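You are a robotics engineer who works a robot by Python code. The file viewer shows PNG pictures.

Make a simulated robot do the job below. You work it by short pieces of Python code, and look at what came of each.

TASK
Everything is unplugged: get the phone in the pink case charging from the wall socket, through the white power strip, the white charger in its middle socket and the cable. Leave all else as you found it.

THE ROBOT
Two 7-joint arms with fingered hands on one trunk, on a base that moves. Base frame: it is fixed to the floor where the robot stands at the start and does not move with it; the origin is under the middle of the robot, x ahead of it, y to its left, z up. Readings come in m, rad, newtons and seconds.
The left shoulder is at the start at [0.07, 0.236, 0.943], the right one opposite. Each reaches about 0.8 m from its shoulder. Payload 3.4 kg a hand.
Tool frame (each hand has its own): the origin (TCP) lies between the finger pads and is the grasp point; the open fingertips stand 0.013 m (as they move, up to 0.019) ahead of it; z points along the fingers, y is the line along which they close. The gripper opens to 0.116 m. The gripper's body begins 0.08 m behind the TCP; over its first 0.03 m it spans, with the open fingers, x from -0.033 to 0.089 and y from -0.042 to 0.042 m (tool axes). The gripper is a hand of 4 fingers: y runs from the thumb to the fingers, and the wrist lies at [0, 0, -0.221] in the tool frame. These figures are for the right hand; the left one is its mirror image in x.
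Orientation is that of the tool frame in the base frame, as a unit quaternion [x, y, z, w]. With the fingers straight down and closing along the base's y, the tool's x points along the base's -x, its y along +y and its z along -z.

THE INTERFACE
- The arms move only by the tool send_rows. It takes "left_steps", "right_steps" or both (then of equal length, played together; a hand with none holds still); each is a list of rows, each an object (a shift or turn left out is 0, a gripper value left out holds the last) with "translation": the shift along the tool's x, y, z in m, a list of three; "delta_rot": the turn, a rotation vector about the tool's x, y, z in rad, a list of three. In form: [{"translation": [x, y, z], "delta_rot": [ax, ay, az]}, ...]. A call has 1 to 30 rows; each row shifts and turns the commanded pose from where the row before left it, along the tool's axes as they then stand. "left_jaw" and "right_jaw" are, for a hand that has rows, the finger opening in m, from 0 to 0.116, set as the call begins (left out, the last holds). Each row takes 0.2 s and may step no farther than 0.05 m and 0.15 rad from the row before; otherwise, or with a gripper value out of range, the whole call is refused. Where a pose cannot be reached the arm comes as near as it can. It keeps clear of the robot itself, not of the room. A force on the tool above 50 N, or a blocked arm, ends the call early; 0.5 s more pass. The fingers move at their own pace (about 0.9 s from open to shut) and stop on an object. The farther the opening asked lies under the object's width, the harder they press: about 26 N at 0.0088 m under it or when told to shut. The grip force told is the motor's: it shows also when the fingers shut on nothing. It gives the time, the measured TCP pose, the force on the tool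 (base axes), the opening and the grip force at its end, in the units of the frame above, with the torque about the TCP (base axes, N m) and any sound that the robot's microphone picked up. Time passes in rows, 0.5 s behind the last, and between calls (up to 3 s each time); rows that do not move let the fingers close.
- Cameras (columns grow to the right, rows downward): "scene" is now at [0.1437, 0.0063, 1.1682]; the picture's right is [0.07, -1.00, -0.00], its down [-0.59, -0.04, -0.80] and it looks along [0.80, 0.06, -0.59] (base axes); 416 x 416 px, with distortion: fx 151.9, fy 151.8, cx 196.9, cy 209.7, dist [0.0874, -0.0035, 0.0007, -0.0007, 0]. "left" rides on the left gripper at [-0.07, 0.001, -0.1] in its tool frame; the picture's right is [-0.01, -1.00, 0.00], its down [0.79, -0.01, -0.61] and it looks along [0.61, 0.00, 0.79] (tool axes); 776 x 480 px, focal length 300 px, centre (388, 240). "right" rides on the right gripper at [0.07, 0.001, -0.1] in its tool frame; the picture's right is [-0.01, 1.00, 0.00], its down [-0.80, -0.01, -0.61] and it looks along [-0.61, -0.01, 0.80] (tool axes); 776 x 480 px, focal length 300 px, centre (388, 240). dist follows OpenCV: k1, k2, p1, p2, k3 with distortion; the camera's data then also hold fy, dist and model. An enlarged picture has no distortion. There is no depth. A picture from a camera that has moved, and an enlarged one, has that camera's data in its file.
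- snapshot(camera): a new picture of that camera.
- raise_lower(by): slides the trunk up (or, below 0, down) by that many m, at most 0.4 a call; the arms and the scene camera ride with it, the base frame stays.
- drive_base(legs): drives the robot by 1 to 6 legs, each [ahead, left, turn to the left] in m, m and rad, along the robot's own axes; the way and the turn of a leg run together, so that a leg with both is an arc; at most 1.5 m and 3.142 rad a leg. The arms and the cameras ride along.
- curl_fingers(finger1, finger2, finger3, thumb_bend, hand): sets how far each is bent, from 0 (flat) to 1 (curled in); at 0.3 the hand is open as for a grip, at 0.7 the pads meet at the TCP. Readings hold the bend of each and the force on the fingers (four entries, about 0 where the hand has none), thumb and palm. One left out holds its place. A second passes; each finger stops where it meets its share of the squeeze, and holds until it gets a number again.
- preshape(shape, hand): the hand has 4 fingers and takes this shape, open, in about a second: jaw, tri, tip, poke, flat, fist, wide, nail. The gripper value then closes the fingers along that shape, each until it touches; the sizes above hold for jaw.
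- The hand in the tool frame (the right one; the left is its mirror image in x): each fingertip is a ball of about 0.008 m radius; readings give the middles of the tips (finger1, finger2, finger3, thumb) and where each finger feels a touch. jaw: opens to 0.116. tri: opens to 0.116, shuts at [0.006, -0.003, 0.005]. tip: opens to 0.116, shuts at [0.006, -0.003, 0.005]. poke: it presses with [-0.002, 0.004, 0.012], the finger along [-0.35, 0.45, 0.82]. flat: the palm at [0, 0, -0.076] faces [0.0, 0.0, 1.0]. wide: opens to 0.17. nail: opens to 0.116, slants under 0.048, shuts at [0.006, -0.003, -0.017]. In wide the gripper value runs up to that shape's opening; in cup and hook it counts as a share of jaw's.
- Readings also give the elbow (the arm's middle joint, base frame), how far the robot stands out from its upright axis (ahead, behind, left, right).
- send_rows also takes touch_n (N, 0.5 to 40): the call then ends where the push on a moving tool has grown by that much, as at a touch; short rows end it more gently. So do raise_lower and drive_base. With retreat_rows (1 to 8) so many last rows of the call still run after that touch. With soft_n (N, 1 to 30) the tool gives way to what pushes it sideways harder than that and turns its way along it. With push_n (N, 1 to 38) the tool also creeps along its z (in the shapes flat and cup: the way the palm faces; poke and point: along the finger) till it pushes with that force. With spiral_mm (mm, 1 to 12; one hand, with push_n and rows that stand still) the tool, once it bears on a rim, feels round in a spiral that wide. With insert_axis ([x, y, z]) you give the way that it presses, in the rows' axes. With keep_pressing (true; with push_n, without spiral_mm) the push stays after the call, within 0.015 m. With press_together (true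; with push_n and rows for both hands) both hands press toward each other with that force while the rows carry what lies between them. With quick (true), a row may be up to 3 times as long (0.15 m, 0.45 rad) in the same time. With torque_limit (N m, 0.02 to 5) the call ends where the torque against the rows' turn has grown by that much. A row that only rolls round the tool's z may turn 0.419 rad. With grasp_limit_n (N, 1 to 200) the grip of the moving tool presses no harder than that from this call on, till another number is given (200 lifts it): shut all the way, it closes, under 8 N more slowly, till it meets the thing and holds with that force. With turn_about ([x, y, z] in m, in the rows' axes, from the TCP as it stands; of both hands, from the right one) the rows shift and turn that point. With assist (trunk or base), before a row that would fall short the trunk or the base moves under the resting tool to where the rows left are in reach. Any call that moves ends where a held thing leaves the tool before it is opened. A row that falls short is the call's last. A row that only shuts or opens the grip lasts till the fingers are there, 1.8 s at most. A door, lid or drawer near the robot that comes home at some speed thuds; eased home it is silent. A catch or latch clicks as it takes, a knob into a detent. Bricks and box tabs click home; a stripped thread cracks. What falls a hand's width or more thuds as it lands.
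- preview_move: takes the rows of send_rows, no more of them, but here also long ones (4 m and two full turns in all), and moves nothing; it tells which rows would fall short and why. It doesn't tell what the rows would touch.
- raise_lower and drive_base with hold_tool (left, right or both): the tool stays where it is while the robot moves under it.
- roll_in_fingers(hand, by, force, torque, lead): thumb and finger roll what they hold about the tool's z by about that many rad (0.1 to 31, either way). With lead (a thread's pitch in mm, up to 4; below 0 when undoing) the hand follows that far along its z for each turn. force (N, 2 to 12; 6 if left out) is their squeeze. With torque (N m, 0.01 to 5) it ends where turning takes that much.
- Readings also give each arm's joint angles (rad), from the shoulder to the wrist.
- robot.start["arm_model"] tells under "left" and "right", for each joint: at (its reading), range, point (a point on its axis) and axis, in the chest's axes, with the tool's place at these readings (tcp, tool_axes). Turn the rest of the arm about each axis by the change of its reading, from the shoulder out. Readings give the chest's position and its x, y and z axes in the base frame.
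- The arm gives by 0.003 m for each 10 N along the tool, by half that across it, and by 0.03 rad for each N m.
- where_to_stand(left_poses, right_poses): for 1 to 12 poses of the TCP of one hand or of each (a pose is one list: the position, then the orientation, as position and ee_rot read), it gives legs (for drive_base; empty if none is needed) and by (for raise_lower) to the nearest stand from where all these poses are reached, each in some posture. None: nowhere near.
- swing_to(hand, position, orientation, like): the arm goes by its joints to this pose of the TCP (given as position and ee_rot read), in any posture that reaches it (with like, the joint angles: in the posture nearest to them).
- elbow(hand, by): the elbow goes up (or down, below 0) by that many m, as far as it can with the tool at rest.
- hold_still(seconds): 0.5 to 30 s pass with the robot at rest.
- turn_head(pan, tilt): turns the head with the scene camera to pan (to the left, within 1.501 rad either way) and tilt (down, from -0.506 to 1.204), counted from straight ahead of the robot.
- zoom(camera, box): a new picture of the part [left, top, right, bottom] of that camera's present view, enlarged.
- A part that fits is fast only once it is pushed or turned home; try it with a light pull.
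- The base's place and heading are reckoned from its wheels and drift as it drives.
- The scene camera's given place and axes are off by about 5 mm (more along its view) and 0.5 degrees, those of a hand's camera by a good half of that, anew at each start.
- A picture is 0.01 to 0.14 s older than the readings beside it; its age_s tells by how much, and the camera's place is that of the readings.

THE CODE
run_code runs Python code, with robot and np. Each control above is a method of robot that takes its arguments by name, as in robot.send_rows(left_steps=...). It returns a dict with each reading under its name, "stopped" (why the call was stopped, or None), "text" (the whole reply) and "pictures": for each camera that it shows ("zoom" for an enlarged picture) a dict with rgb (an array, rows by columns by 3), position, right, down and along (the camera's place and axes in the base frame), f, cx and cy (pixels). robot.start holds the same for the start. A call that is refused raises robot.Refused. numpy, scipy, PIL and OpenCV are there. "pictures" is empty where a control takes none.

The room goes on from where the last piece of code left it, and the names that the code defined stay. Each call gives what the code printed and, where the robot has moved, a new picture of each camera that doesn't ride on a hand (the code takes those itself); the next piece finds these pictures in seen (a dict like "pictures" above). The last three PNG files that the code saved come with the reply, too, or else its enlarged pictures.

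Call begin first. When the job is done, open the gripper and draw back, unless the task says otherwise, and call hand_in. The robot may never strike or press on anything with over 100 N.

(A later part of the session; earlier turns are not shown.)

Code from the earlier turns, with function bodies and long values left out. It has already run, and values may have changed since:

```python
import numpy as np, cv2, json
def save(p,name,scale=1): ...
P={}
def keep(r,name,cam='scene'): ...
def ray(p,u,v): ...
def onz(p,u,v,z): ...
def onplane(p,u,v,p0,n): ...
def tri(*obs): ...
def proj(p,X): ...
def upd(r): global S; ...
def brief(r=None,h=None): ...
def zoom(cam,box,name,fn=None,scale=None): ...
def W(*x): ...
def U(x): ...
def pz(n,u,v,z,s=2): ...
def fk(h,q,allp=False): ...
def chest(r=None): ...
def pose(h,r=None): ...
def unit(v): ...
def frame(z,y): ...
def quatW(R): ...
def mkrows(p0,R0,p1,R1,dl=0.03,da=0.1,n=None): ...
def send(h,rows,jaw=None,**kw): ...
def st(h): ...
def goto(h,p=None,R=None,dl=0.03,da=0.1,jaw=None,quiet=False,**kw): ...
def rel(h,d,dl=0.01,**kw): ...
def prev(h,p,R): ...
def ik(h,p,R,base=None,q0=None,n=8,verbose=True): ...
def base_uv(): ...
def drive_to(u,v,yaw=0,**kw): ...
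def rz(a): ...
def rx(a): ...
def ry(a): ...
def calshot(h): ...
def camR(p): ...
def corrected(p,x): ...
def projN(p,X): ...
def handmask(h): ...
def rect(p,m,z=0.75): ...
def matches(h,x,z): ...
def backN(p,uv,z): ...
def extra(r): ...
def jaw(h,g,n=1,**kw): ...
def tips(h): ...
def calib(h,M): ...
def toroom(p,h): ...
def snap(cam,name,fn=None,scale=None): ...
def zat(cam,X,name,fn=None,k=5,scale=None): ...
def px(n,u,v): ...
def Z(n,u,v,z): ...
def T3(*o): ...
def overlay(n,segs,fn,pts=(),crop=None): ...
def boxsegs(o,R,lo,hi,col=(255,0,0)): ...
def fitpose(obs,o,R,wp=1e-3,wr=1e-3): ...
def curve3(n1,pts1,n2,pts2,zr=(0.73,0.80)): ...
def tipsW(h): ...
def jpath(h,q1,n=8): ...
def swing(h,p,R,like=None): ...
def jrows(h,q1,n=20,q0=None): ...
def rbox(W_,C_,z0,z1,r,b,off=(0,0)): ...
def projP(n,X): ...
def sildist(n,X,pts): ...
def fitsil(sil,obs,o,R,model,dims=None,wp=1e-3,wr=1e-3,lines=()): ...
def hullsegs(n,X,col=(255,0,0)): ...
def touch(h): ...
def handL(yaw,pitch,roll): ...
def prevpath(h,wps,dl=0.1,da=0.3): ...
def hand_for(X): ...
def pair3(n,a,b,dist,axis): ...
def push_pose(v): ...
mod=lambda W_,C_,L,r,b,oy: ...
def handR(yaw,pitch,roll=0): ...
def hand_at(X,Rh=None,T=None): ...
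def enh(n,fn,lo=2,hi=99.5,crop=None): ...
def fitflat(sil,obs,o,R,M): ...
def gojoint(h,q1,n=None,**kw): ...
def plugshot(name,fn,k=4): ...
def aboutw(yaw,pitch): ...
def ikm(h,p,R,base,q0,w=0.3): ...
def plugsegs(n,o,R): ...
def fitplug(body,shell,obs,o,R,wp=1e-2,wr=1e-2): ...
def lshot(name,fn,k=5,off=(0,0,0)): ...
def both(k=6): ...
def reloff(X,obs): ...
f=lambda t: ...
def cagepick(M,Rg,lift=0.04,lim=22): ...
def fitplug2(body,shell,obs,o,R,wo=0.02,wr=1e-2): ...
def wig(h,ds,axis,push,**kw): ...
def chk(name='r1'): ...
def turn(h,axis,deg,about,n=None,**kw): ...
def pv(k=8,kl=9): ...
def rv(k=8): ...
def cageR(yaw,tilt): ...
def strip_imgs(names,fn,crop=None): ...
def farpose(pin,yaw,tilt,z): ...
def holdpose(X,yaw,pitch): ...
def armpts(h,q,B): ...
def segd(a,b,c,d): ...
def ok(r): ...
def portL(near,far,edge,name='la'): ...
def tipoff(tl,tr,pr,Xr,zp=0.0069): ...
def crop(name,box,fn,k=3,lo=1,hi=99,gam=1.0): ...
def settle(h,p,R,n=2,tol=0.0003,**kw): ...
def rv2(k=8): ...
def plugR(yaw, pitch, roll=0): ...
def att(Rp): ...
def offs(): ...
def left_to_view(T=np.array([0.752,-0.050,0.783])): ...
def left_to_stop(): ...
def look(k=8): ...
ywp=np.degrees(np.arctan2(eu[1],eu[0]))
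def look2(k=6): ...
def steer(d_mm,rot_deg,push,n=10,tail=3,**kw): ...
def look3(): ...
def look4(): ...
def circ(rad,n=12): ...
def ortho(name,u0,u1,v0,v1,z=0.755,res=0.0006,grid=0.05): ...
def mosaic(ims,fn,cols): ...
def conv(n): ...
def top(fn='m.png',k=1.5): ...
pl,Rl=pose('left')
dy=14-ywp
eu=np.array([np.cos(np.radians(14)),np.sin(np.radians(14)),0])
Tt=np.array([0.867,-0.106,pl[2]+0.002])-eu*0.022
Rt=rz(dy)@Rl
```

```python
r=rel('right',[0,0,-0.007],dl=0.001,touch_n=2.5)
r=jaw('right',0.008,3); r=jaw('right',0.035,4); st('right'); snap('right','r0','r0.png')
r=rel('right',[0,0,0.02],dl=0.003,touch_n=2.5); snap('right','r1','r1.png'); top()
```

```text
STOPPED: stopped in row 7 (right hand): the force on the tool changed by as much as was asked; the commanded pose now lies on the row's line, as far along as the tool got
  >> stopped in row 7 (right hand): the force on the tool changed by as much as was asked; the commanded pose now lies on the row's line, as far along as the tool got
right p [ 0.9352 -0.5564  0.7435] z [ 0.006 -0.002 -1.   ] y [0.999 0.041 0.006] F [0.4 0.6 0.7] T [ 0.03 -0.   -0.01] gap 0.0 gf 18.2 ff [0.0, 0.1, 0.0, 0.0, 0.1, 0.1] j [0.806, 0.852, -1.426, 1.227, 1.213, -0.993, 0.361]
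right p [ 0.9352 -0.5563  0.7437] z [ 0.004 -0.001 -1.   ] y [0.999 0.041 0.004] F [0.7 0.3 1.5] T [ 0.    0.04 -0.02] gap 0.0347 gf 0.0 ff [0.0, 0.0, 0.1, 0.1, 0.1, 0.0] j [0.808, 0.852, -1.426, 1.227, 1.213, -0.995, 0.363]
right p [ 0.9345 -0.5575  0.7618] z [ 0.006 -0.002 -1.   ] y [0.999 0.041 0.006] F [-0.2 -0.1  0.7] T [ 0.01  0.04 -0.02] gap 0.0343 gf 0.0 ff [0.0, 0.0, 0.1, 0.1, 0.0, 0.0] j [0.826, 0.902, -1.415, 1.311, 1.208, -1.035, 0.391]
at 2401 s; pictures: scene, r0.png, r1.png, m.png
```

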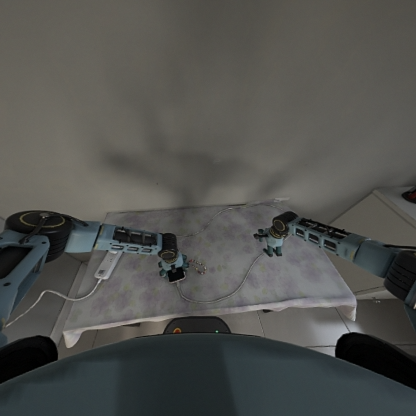

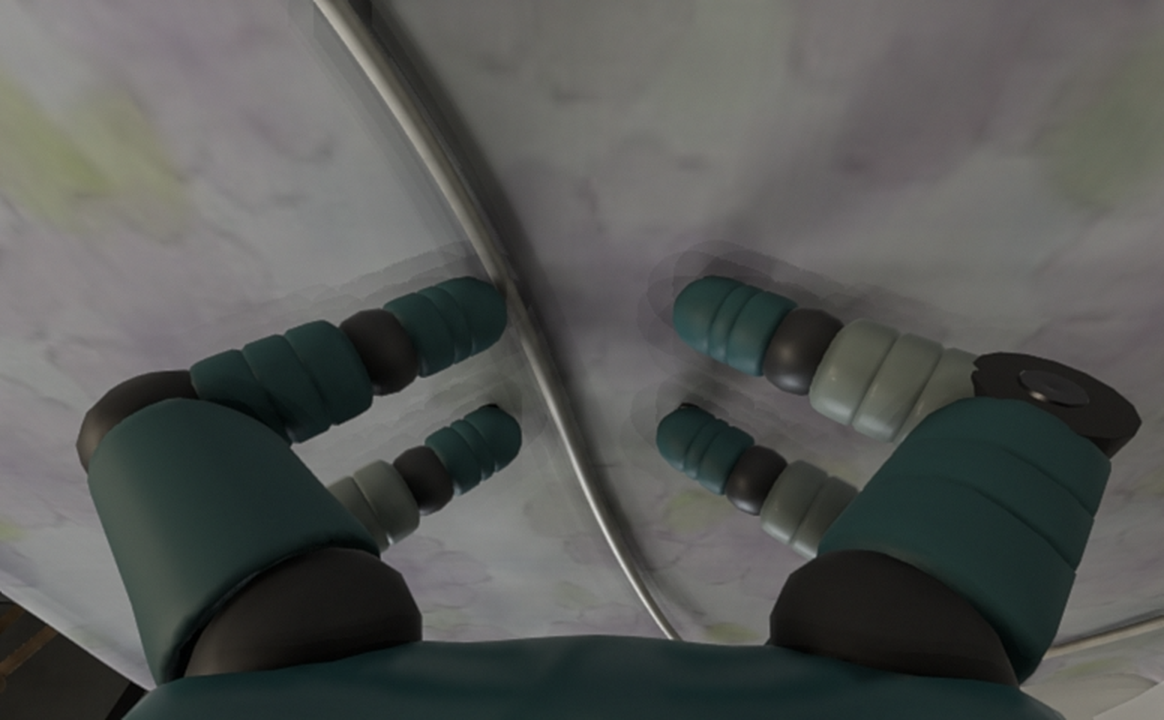

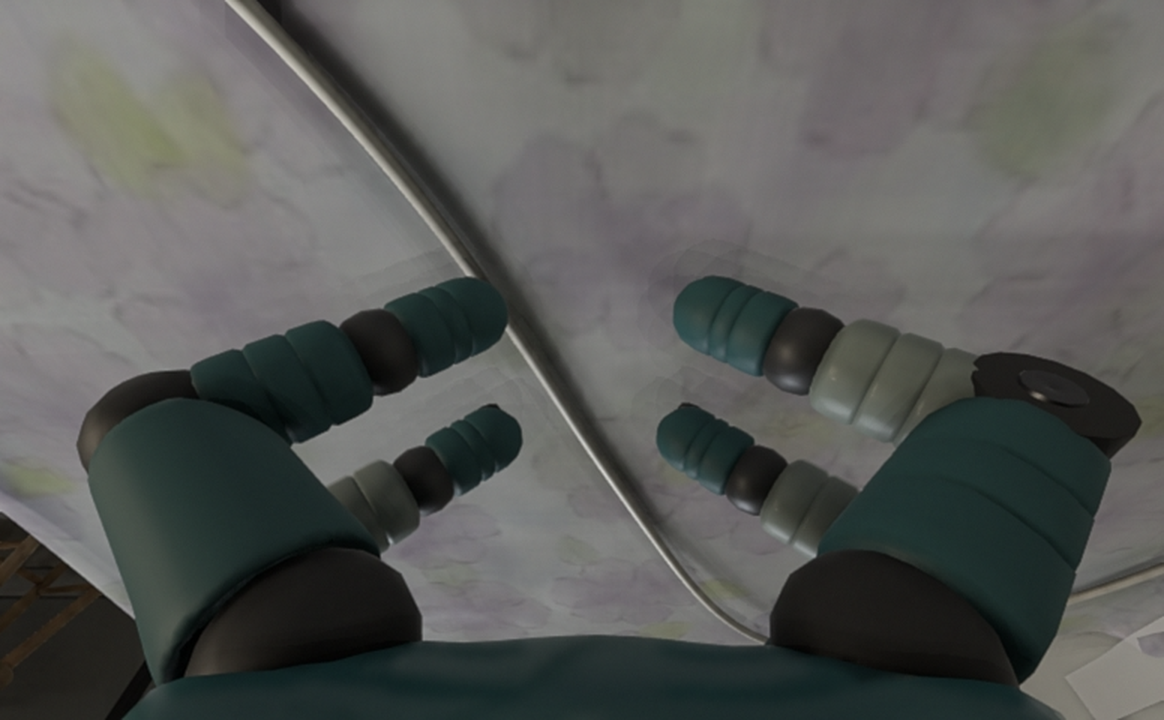

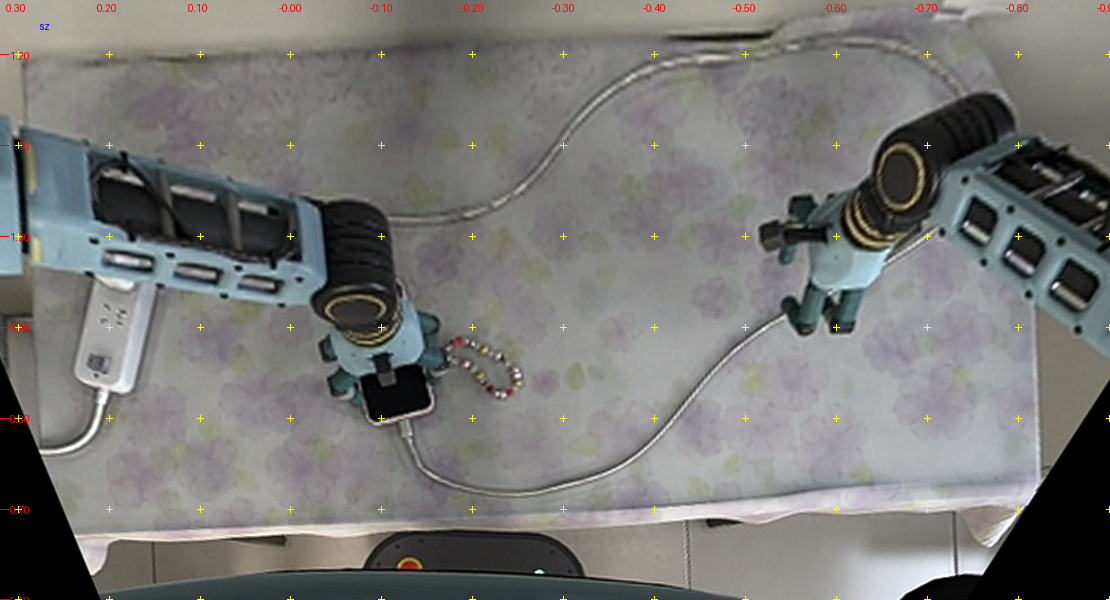

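```python
r=goto('right',[0.88,-0.50,0.88],handR(-60,90,180),dl=0.02,da=0.08,quiet=True); print(ok(r))
r=rel('left',[0,0,-0.0005],dl=0.0005)
r=jaw('left',0.074,3); r=jaw('left',0.082,3); st('left')
r=rel('left',[0,0,0.02],dl=0.002,touch_n=2.5)
if ok(r): r=rel('left',[0,0,0.05],dl=0.01)
top(); snap('left','l0','l0.png')
```

```text
True
left p [ 0.8451 -0.1104  0.7643] z [-0.038 -0.002 -0.999] y [-0.238  0.971  0.007] F [-0.3  0.  -1.1] T [-0.01  0.03  0.  ] gap 0.0691 gf 13.0 ff [13.3, 13.1, 12.5, 0.0, 13.7, 0.0] j [1.192, 0.482, -2.075, 1.684, 1.121, -0.979, -3.005]
left p [ 0.845  -0.1108  0.7642] z [-0.038 -0.002 -0.999] y [-0.238  0.971  0.007] F [0.3 0.6 0.1] T [ 0.02 -0.02  0.04] gap 0.0817 gf 0.0 ff [0.0, 0.0, 0.0, 0.0, 0.1, 0.0] j [1.19, 0.48, -2.075, 1.682, 1.119, -0.979, -3.005]
left p [ 0.8443 -0.1107  0.7846] z [-0.038 -0.002 -0.999] y [-0.238  0.971  0.007] F [ 0.4 -0.3 -0.9] T [ 0.02  0.01 -0.01] gap 0.0816 gf 0.1 ff [0.1, 0.0, 0.0, 0.0, 0.0, 0.1] j [1.23, 0.508, -2.061, 1.749, 1.133, -1.016, -2.993]
left p [ 0.8449 -0.1088  0.8364] z [-0.036 -0.006 -0.999] y [-0.238  0.971  0.003] F [ 0.4 -0.4  0.3] T [-0.04 -0.01  0.02] gap 0.0816 gf 0.2 ff [0.0, 0.1, 0.0, 0.0, 0.0, 0.0] j [1.328, 0.583, -2.023, 1.899, 1.187, -1.105, -2.979]
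at 2409 s; pictures: scene, m.png, l0.png
```

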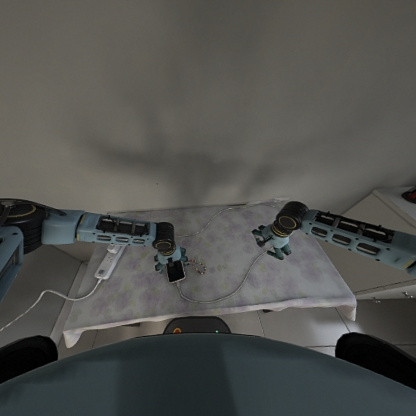

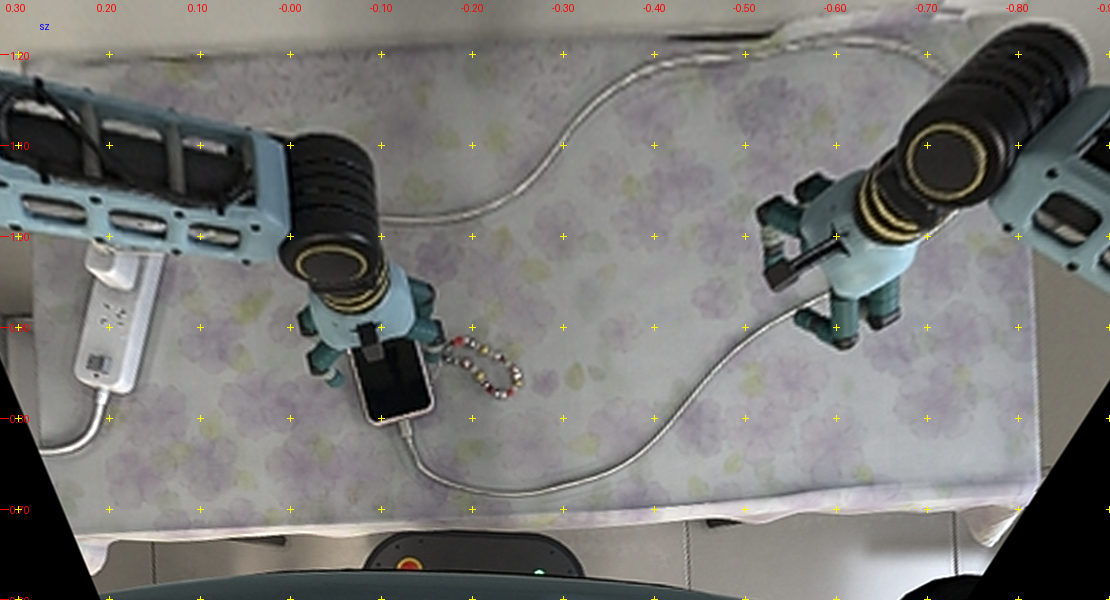

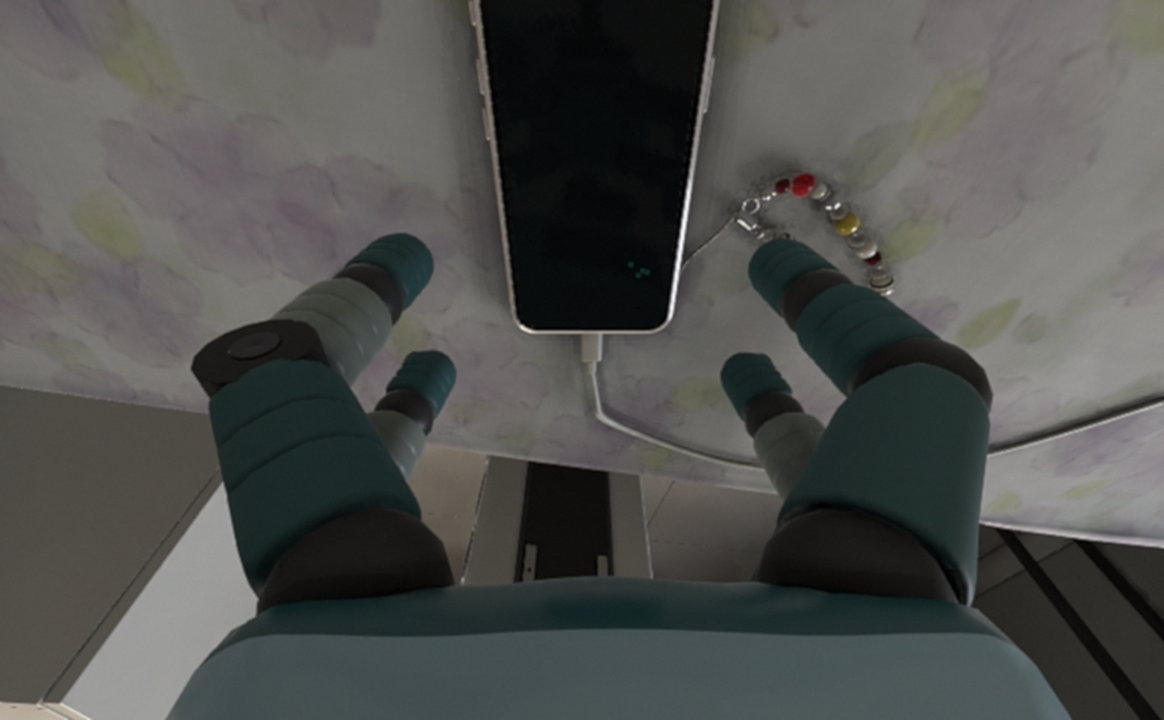

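```python
r=goto('left',[0.86,-0.02,0.90],handL(80,90,0),dl=0.025,da=0.1,quiet=True); print(ok(r))
if ok(r): r=goto('left',[0.82,0.10,0.90],handL(-30,85,180),dl=0.025,da=0.1,quiet=True); print(ok(r))
if ok(r): r=goto('left',[0.83,0.19,0.87],handL(-10,85,180),dl=0.025,da=0.1)
snap('left','l0','l0.png'); ortho('l0',0.68,1.14,-0.2,0.34,z=0.781,res=0.0006).save('m.png')
```

```text
True
True
left p [0.8305 0.1883 0.8683] z [ 0.082 -0.015 -0.997] y [-0.171 -0.985  0.001] F [ 1.  -0.4 -0.9] T [-0.02 -0.   -0.01] gap 0.0816 gf 0.0 ff [0.0, 0.0, 0.0, 0.0, 0.1, 0.0] j [1.218, 1.625, -1.881, 2.091, 1.175, -0.922, -1.108]
   err [ 0.0005 -0.0017 -0.0017] [-0.     0.004  0.002]
at 2416 s; pictures: scene, l0.png, m.png
```

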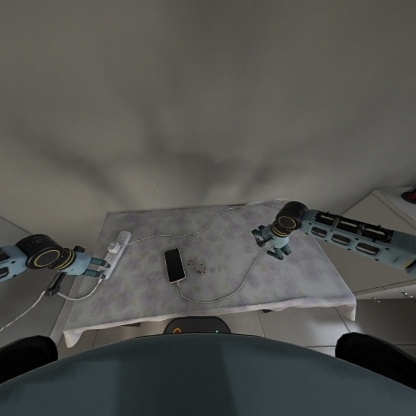

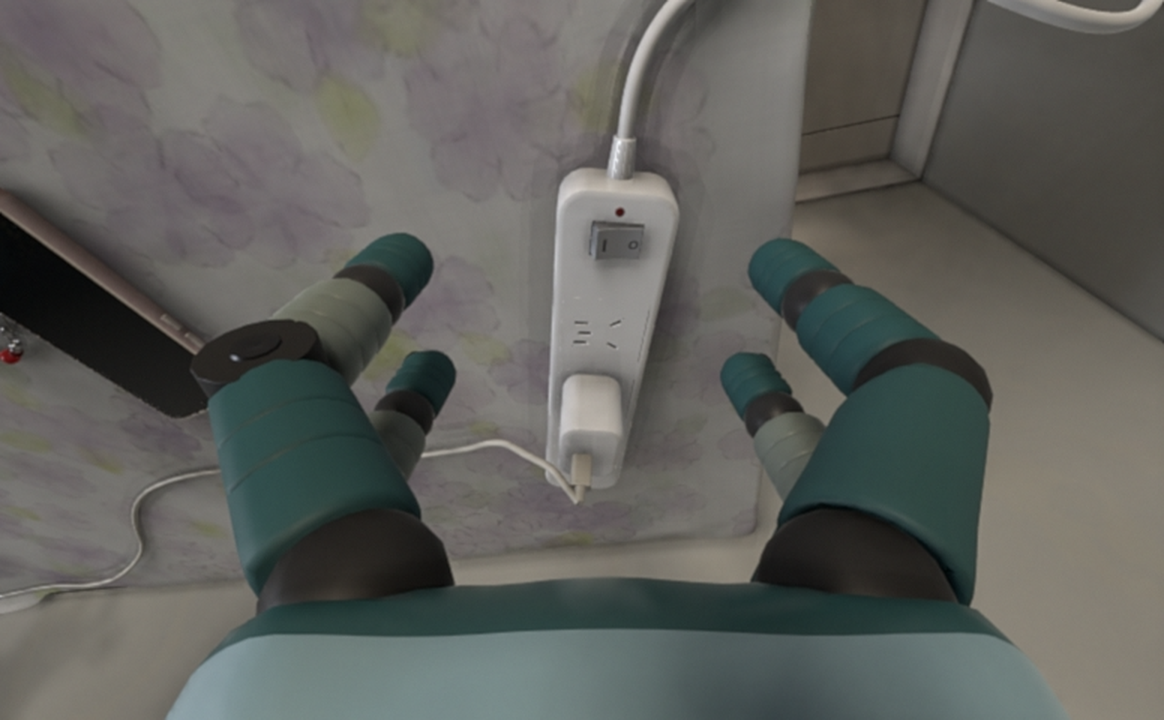

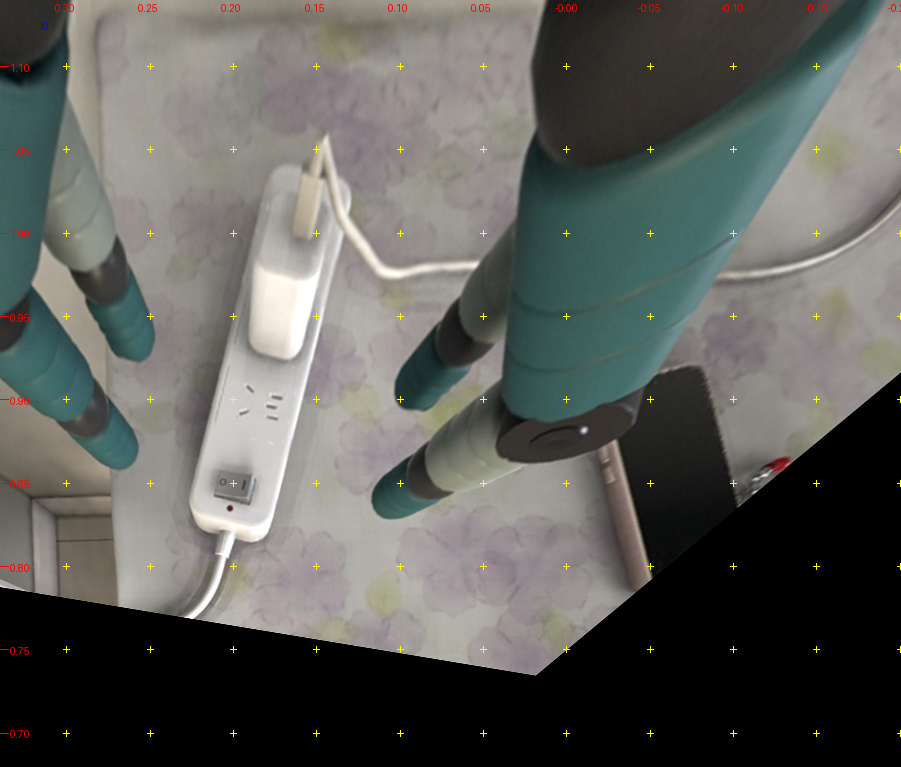

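```python
zat('left',np.array([0.848,0.199,0.783]),'k1','k1.png',k=7); enh('k1','k1.png',0.5,99.5)
r=goto('left',[0.83,0.13,0.87],handL(15,85,180),dl=0.02,da=0.1)
zat('left',np.array([0.848,0.199,0.783]),'k2','k2.png',k=7); enh('k2','k2.png',0.5,99.5)
```

```text
left p [0.8303 0.1304 0.8733] z [ 0.083  0.021 -0.996] y [ 0.259 -0.966  0.001] F [0.1 0.1 0. ] T [ 0.02 -0.03 -0.01] gap 0.0816 gf 0.1 ff [0.0, 0.1, 0.0, 0.0, 0.0, 0.0] j [1.194, 1.508, -1.857, 2.208, 1.026, -1.031, -0.398]
   err [0.0003 0.0004 0.0033] [-0.001  0.001  0.   ]
at 2418 s; pictures: scene, k1.png, k2.png
```

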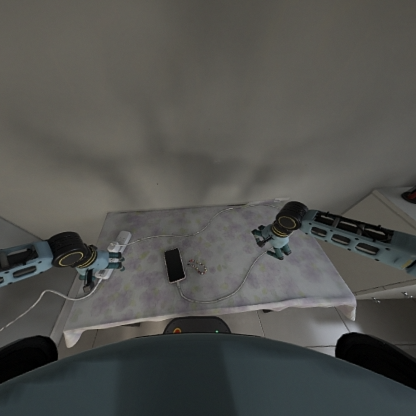

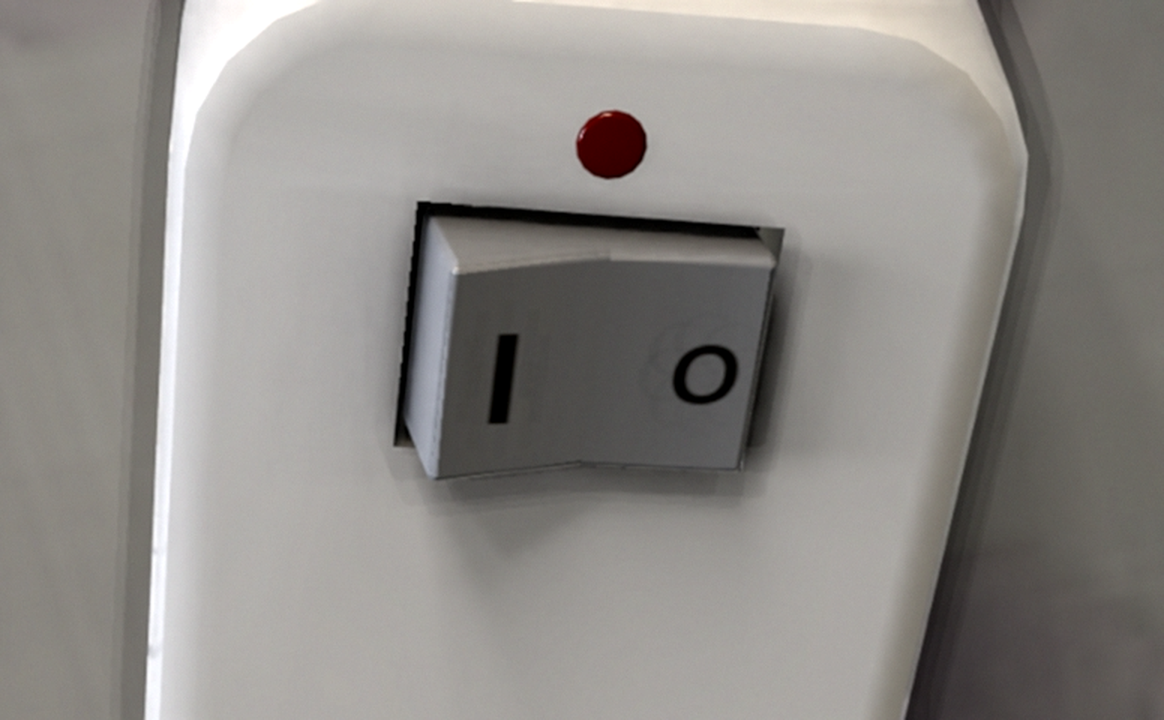

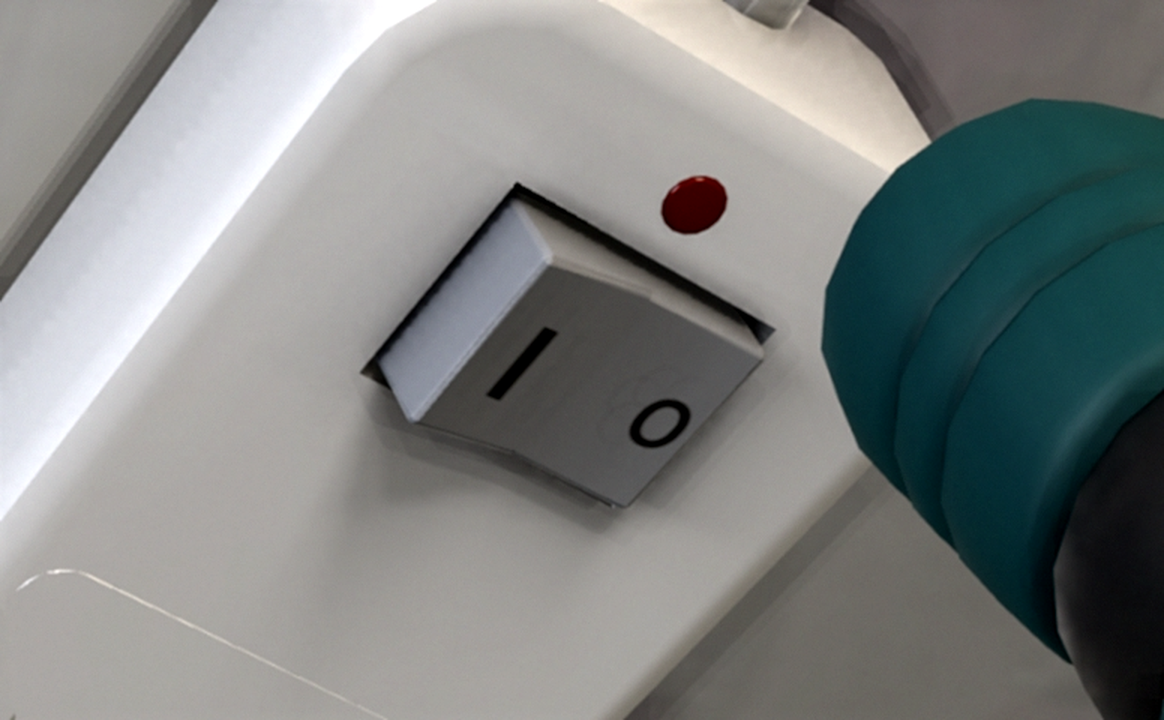

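```python
I_=T3(('k1',503,379),('k2',522,363)); O_=T3(('k1',705,374),('k2',660,423)); LED=T3(('k1',611,144),('k2',694,204))
E1=T3(('k1',456,270),('k2',549,260)); E2=T3(('k1',436,477),('k2',414,420))
print(I_,O_,LED,E1,E2)
r=upd(robot.preshape(shape='poke',hand='left')); print([l for l in r['text'].split('\n') if 'left' in l][:14]); snap('left','l0','l0.png')
```

```text
(array([0.848 , 0.1943, 0.7848]), [0.0003, 0.0003]) (array([0.8511, 0.2067, 0.7823]), [0.0003, 0.0003]) (array([0.8367, 0.2026, 0.779 ]), [0.0003, 0.0003]) (array([0.8404, 0.1924, 0.785 ]), [0.0003, 0.0003]) (array([0.8541, 0.1892, 0.7847]), [0.0003, 0.0003])
['left_position: [0.8403, -0.0288, 0.8726]', 'left_ee_rot: [0.999, 0.034, 0.043, 0.0]', 'left_force: [-0.5, -0.3, -1.0]', 'left_torque: [-0.01, 0.01, 0.05]', 'left_finger_gap: 0.0', 'left_finger_force: 0.1', 'left_shape: poke', 'left_bend: [0.73, 0.73, 0.73, 0.26]', 'left_finger forces: [0.0, 0.1, 0.0, 0.0, 0.0, 0.0]', 'left_fingertips: [[-0.0188, 0.0125, -0.0183], [0.0192, 0.0117, -0.0191], [0.0193, -0.0105, -0.0173], [-0.0019, 0.0011, 0.0056]]', 'left_joint angles: [1.194, 1.504, -1.857, 2.204, 1.028, -1.03, -0.401]', 'left_elbow: [0.6684, 0.1802, 1.2529]', 'trunk travel left (down, up): [-0.781, 0.159]']
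at 2420 s; pictures: scene, l0.png
```

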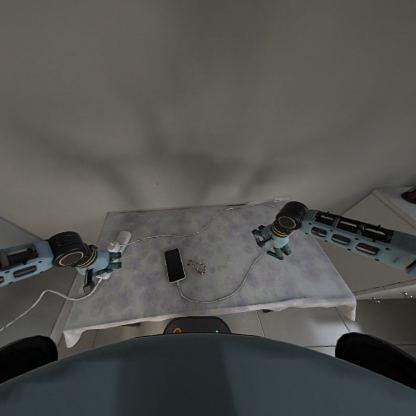

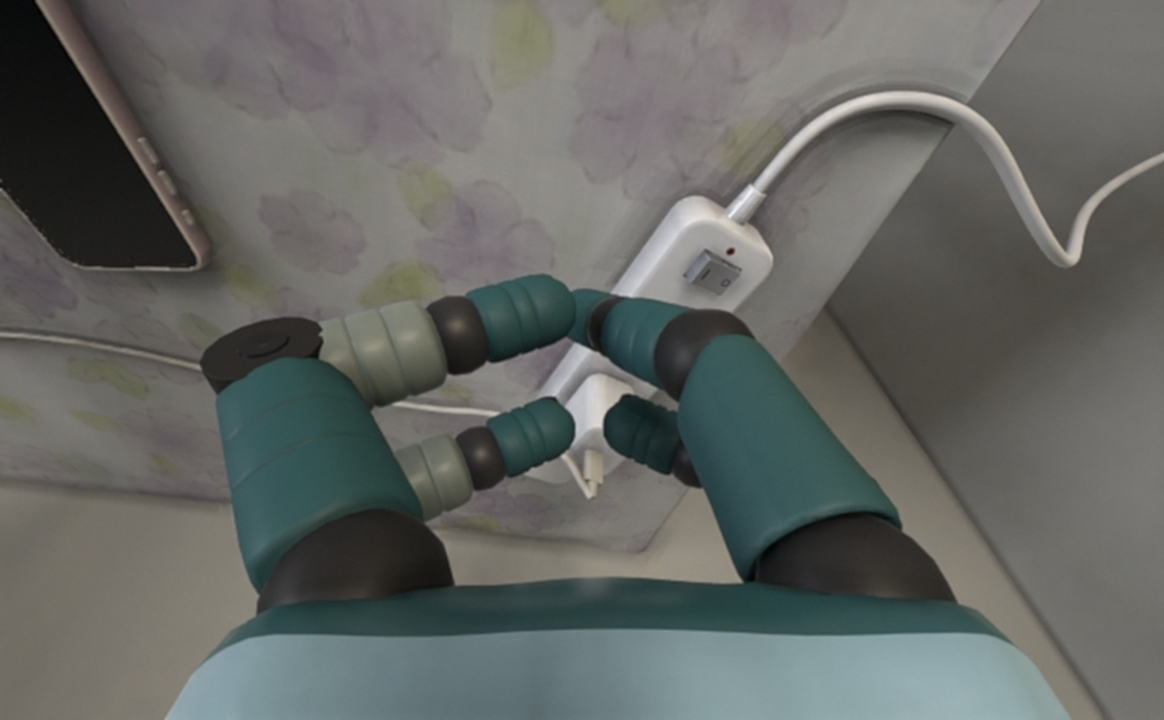

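```python
PK=np.array([-0.0019,0.0011,0.0056]); Rk=handL(-13,88,180)
B=np.array([0.8478,0.1932,0.785+0.008])
r=goto('left',B+[0,0,0.04]-Rk@PK,Rk,dl=0.015,da=0.08,quiet=True); print(ok(r))
r=goto('left',B+[0,0,0.006]-Rk@PK,Rk,dl=0.005,touch_n=3)
zat('left',B,'k3','k3.png',k=4); enh('k3','k3.png',0.5,99.5); zat('scene',B,'k4','k4.png',k=7)
p,R=pose('left'); print(projP('k3',p+R@PK),projP('k3',I_[0]),projP('k3',LED[0]),projP('k3',p+R@np.array([-0.0188, 0.0125, -0.0183])))
```

```text
True
left p [0.8488 0.1939 0.8044] z [ 0.028 -0.005 -1.   ] y [-0.227 -0.974 -0.002] F [-0.4 -0.5 -0.4] T [ 0.02 -0.02  0.  ] gap 0.0 gf 0.1 ff [0.1, 0.0, 0.0, 0.0, 0.1, 0.0] j [1.096, 1.4, -1.88, 1.827, 1.211, -0.826, -1.175]
   err [-0.0009  0.     -0.0003] [ 0.003  0.006 -0.002]
[582.1904 392.8963] [597.6123 299.5504] [674.5231 108.1006] [372.8622 362.1221]
at 2425 s; pictures: scene, k3.png, k4.png
```

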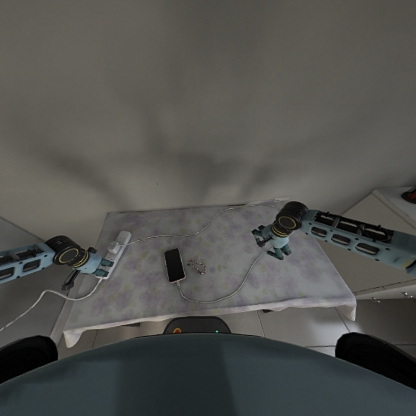

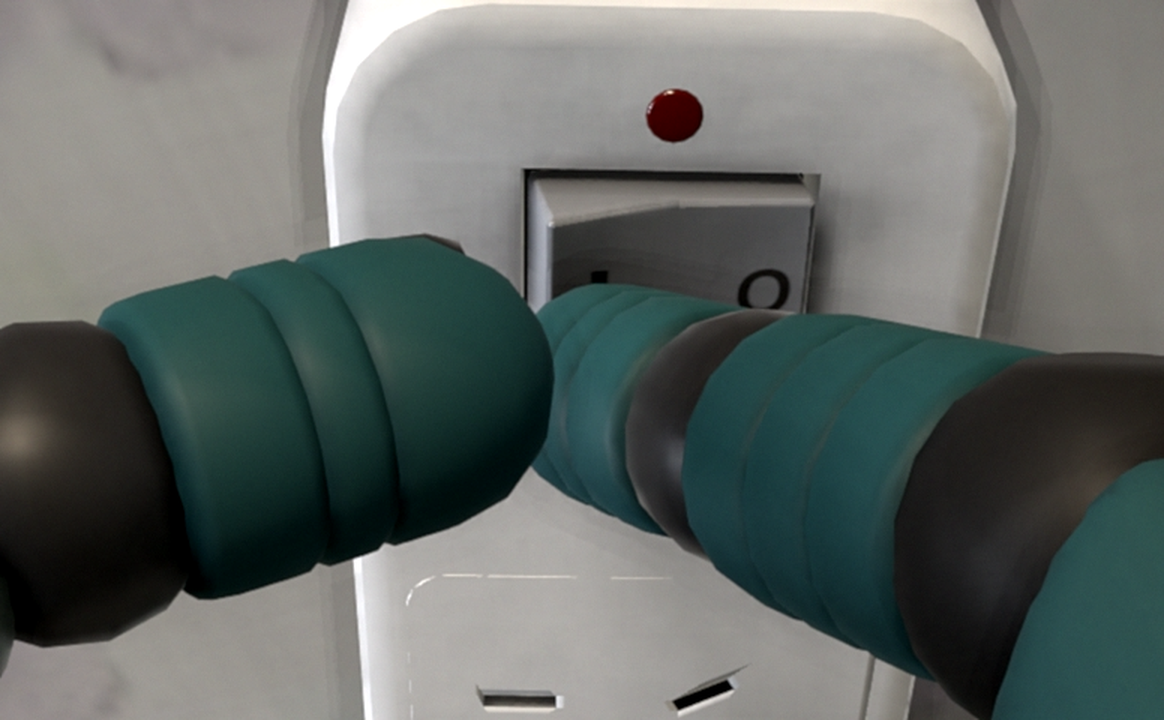

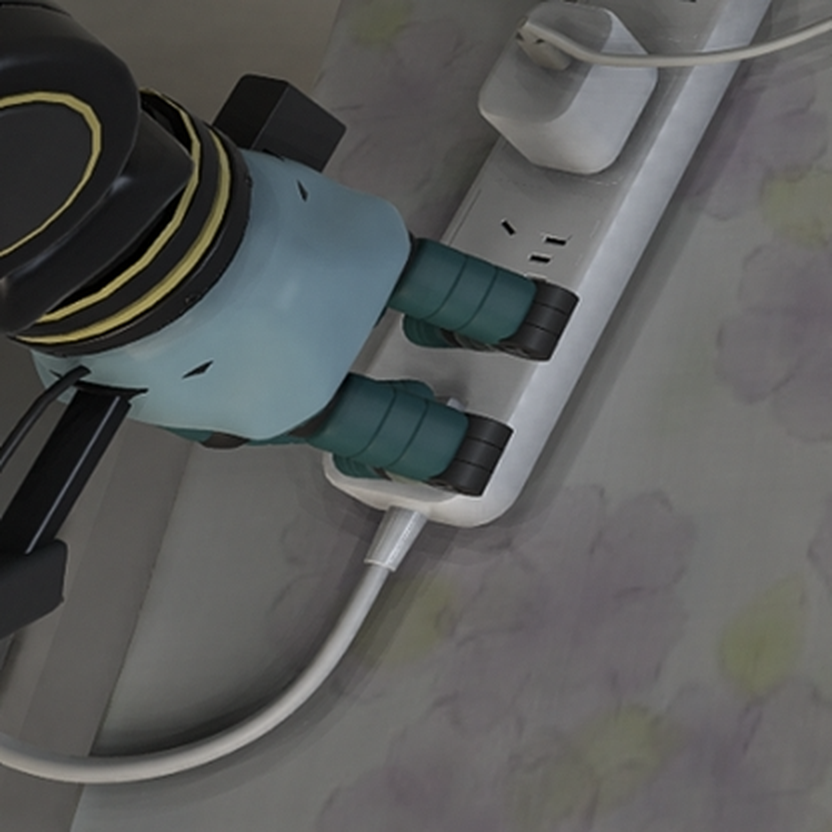

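```python
r=rel('left',[-0.001,-0.0015,0],dl=0.001)
r=rel('left',[0,0,-0.013],dl=0.0008,touch_n=9); touch('left')
zat('left',B,'k3','k3.png',k=4); enh('k3','k3.png',0.5,99.5)
```

```text
left p [0.8468 0.1931 0.8033] z [ 0.03  -0.005 -1.   ] y [-0.227 -0.974 -0.002] F [-0.5  0.3 -0.6] T [-0.    0.02  0.01] gap 0.0 gf 0.1 ff [0.1, 0.0, 0.0, 0.0, 0.0, 0.0] j [1.094, 1.4, -1.88, 1.829, 1.206, -0.824, -1.171]
STOPPED: stopped in row 12 (left hand): the force on the tool changed by as much as was asked; the commanded pose now lies on the row's line, as far along as the tool got
  >> heard: click | stopped in row 12 (left hand): the force on the tool changed by as much as was asked; the commanded pose now lies on the row's line, as far along as the tool got
left p [0.8487 0.1913 0.7998] z [ 0.03  -0.005 -1.   ] y [-0.227 -0.974 -0.002] F [ 0.3 -1.2  1.2] T [ 0.   -0.01  0.  ] gap 0.0 gf 0.1 ff [0.0, 0.0, 0.0, 0.0, 2.2, 0.0] j [1.084, 1.384, -1.88, 1.812, 1.206, -0.813, -1.168]
['left_touch: [-, -, -, [-0.0017, -0.0011, 0.0159]]']
at 2428 s; pictures: scene, k3.png
```

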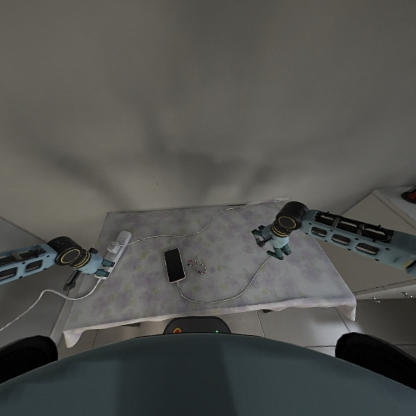

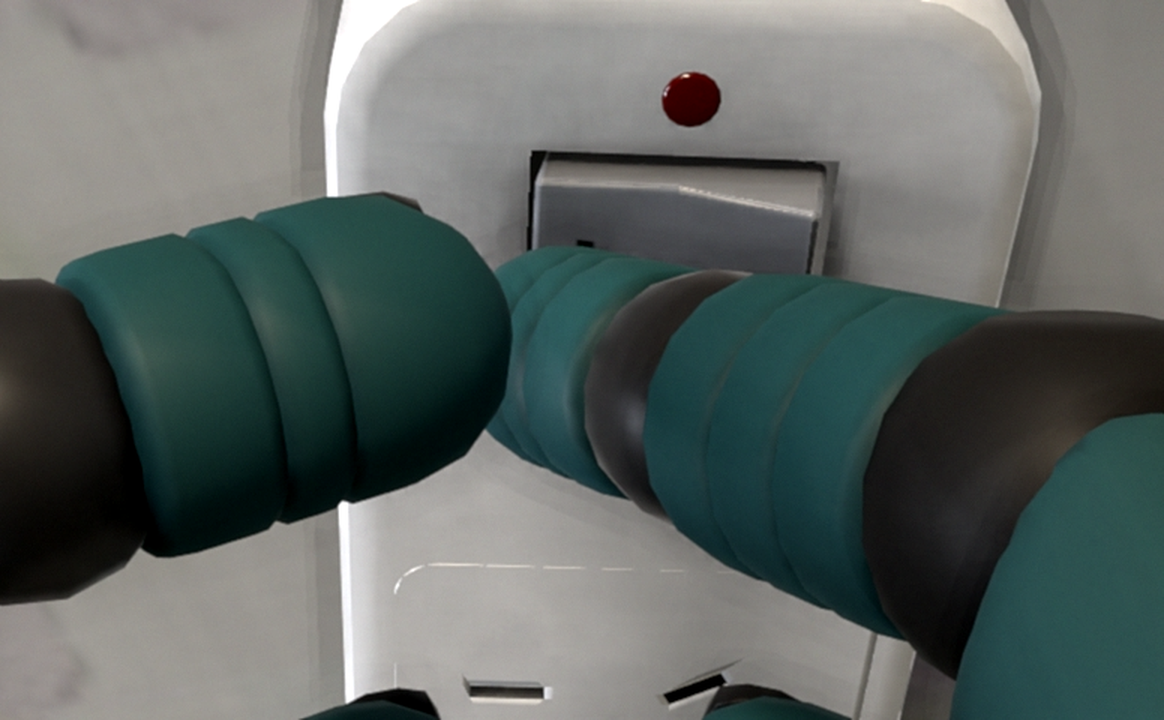

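```python
r=rel('left',[0,0,0.02],dl=0.004)
r=goto('left',[0.82,0.16,0.87],handL(-10,85,180),dl=0.015,da=0.08)
r=upd(robot.preshape(shape='jaw',hand='left')); r=upd(robot.hold_still(seconds=2))
zat('left',np.array([0.848,0.199,0.783]),'k5','k5.png',k=7); zat('scene',np.array([0.88,0.03,0.76]),'k4','k4.png',k=4)
for n in ('k1','k5'):
    u,v=projP(n,LED[0])/P[n]['s']; print(n,P[n]['rgb'][int(v)-3:int(v)+4,int(u)-3:int(u)+4].mean((0,1)))
```

```text
left p [0.8501 0.1916 0.8187] z [ 0.03  -0.005 -1.   ] y [-0.227 -0.974 -0.002] F [ 0.1  0.5 -0.7] T [ 0.03 -0.01 -0.02] gap 0.0 gf 0.1 ff [0.0, 0.1, 0.1, 0.1, 0.0, 0.1] j [1.108, 1.433, -1.855, 1.871, 1.215, -0.864, -1.176]
left p [0.8183 0.1594 0.8704] z [ 0.084 -0.017 -0.996] y [-0.176 -0.984  0.002] F [-0.2 -0.2 -1. ] T [ 0.03 -0.01  0.  ] gap 0.0 gf 0.1 ff [0.0, 0.0, 0.0, 0.1, 0.0, 0.0] j [1.124, 1.616, -1.812, 2.182, 1.094, -0.937, -0.986]
   err [-0.0017 -0.0006  0.0004] [-0.002  0.002 -0.002]
k1 [70.5102 20.898  17.1837]
k5 [128.0612 125.4898 123.5714]
at 2434 s; pictures: scene, k5.png, k4.png
```

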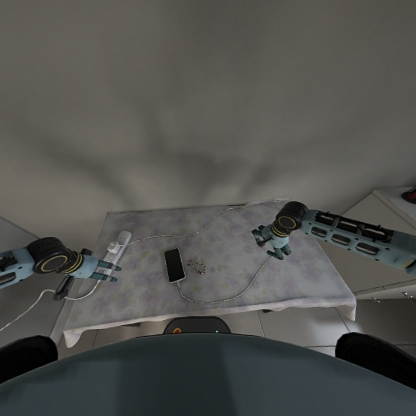

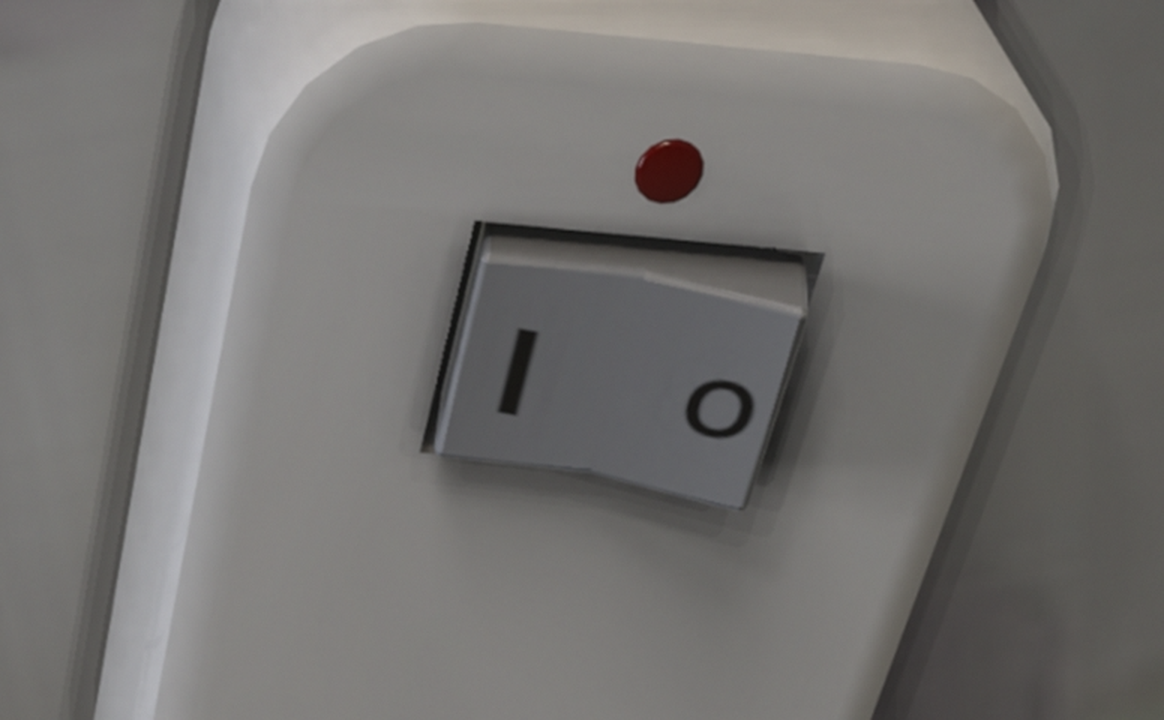

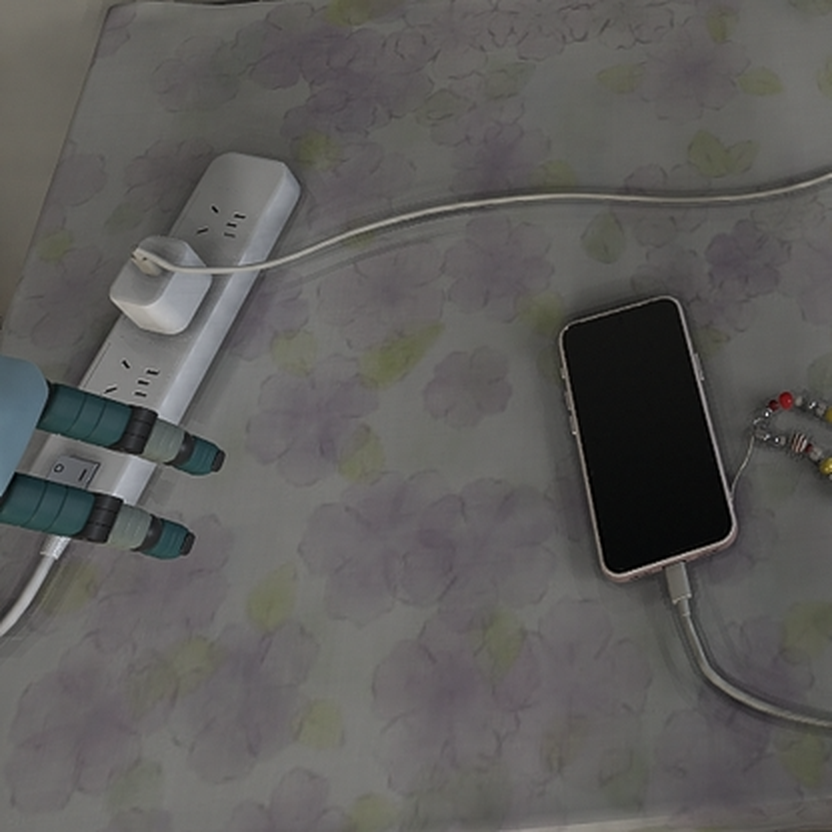

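```python
r=upd(robot.turn_head(pan=1.0,tilt=0.6))
snap('scene','s3','s3.png'); zat('scene',np.array([0.593,0.76,0.617]),'k4','k4.png',k=7)
save(P['sock0'],'k6.png',2)
```

```text
at 2436 s; pictures: scene, s3.png, k4.png, k6.png
```

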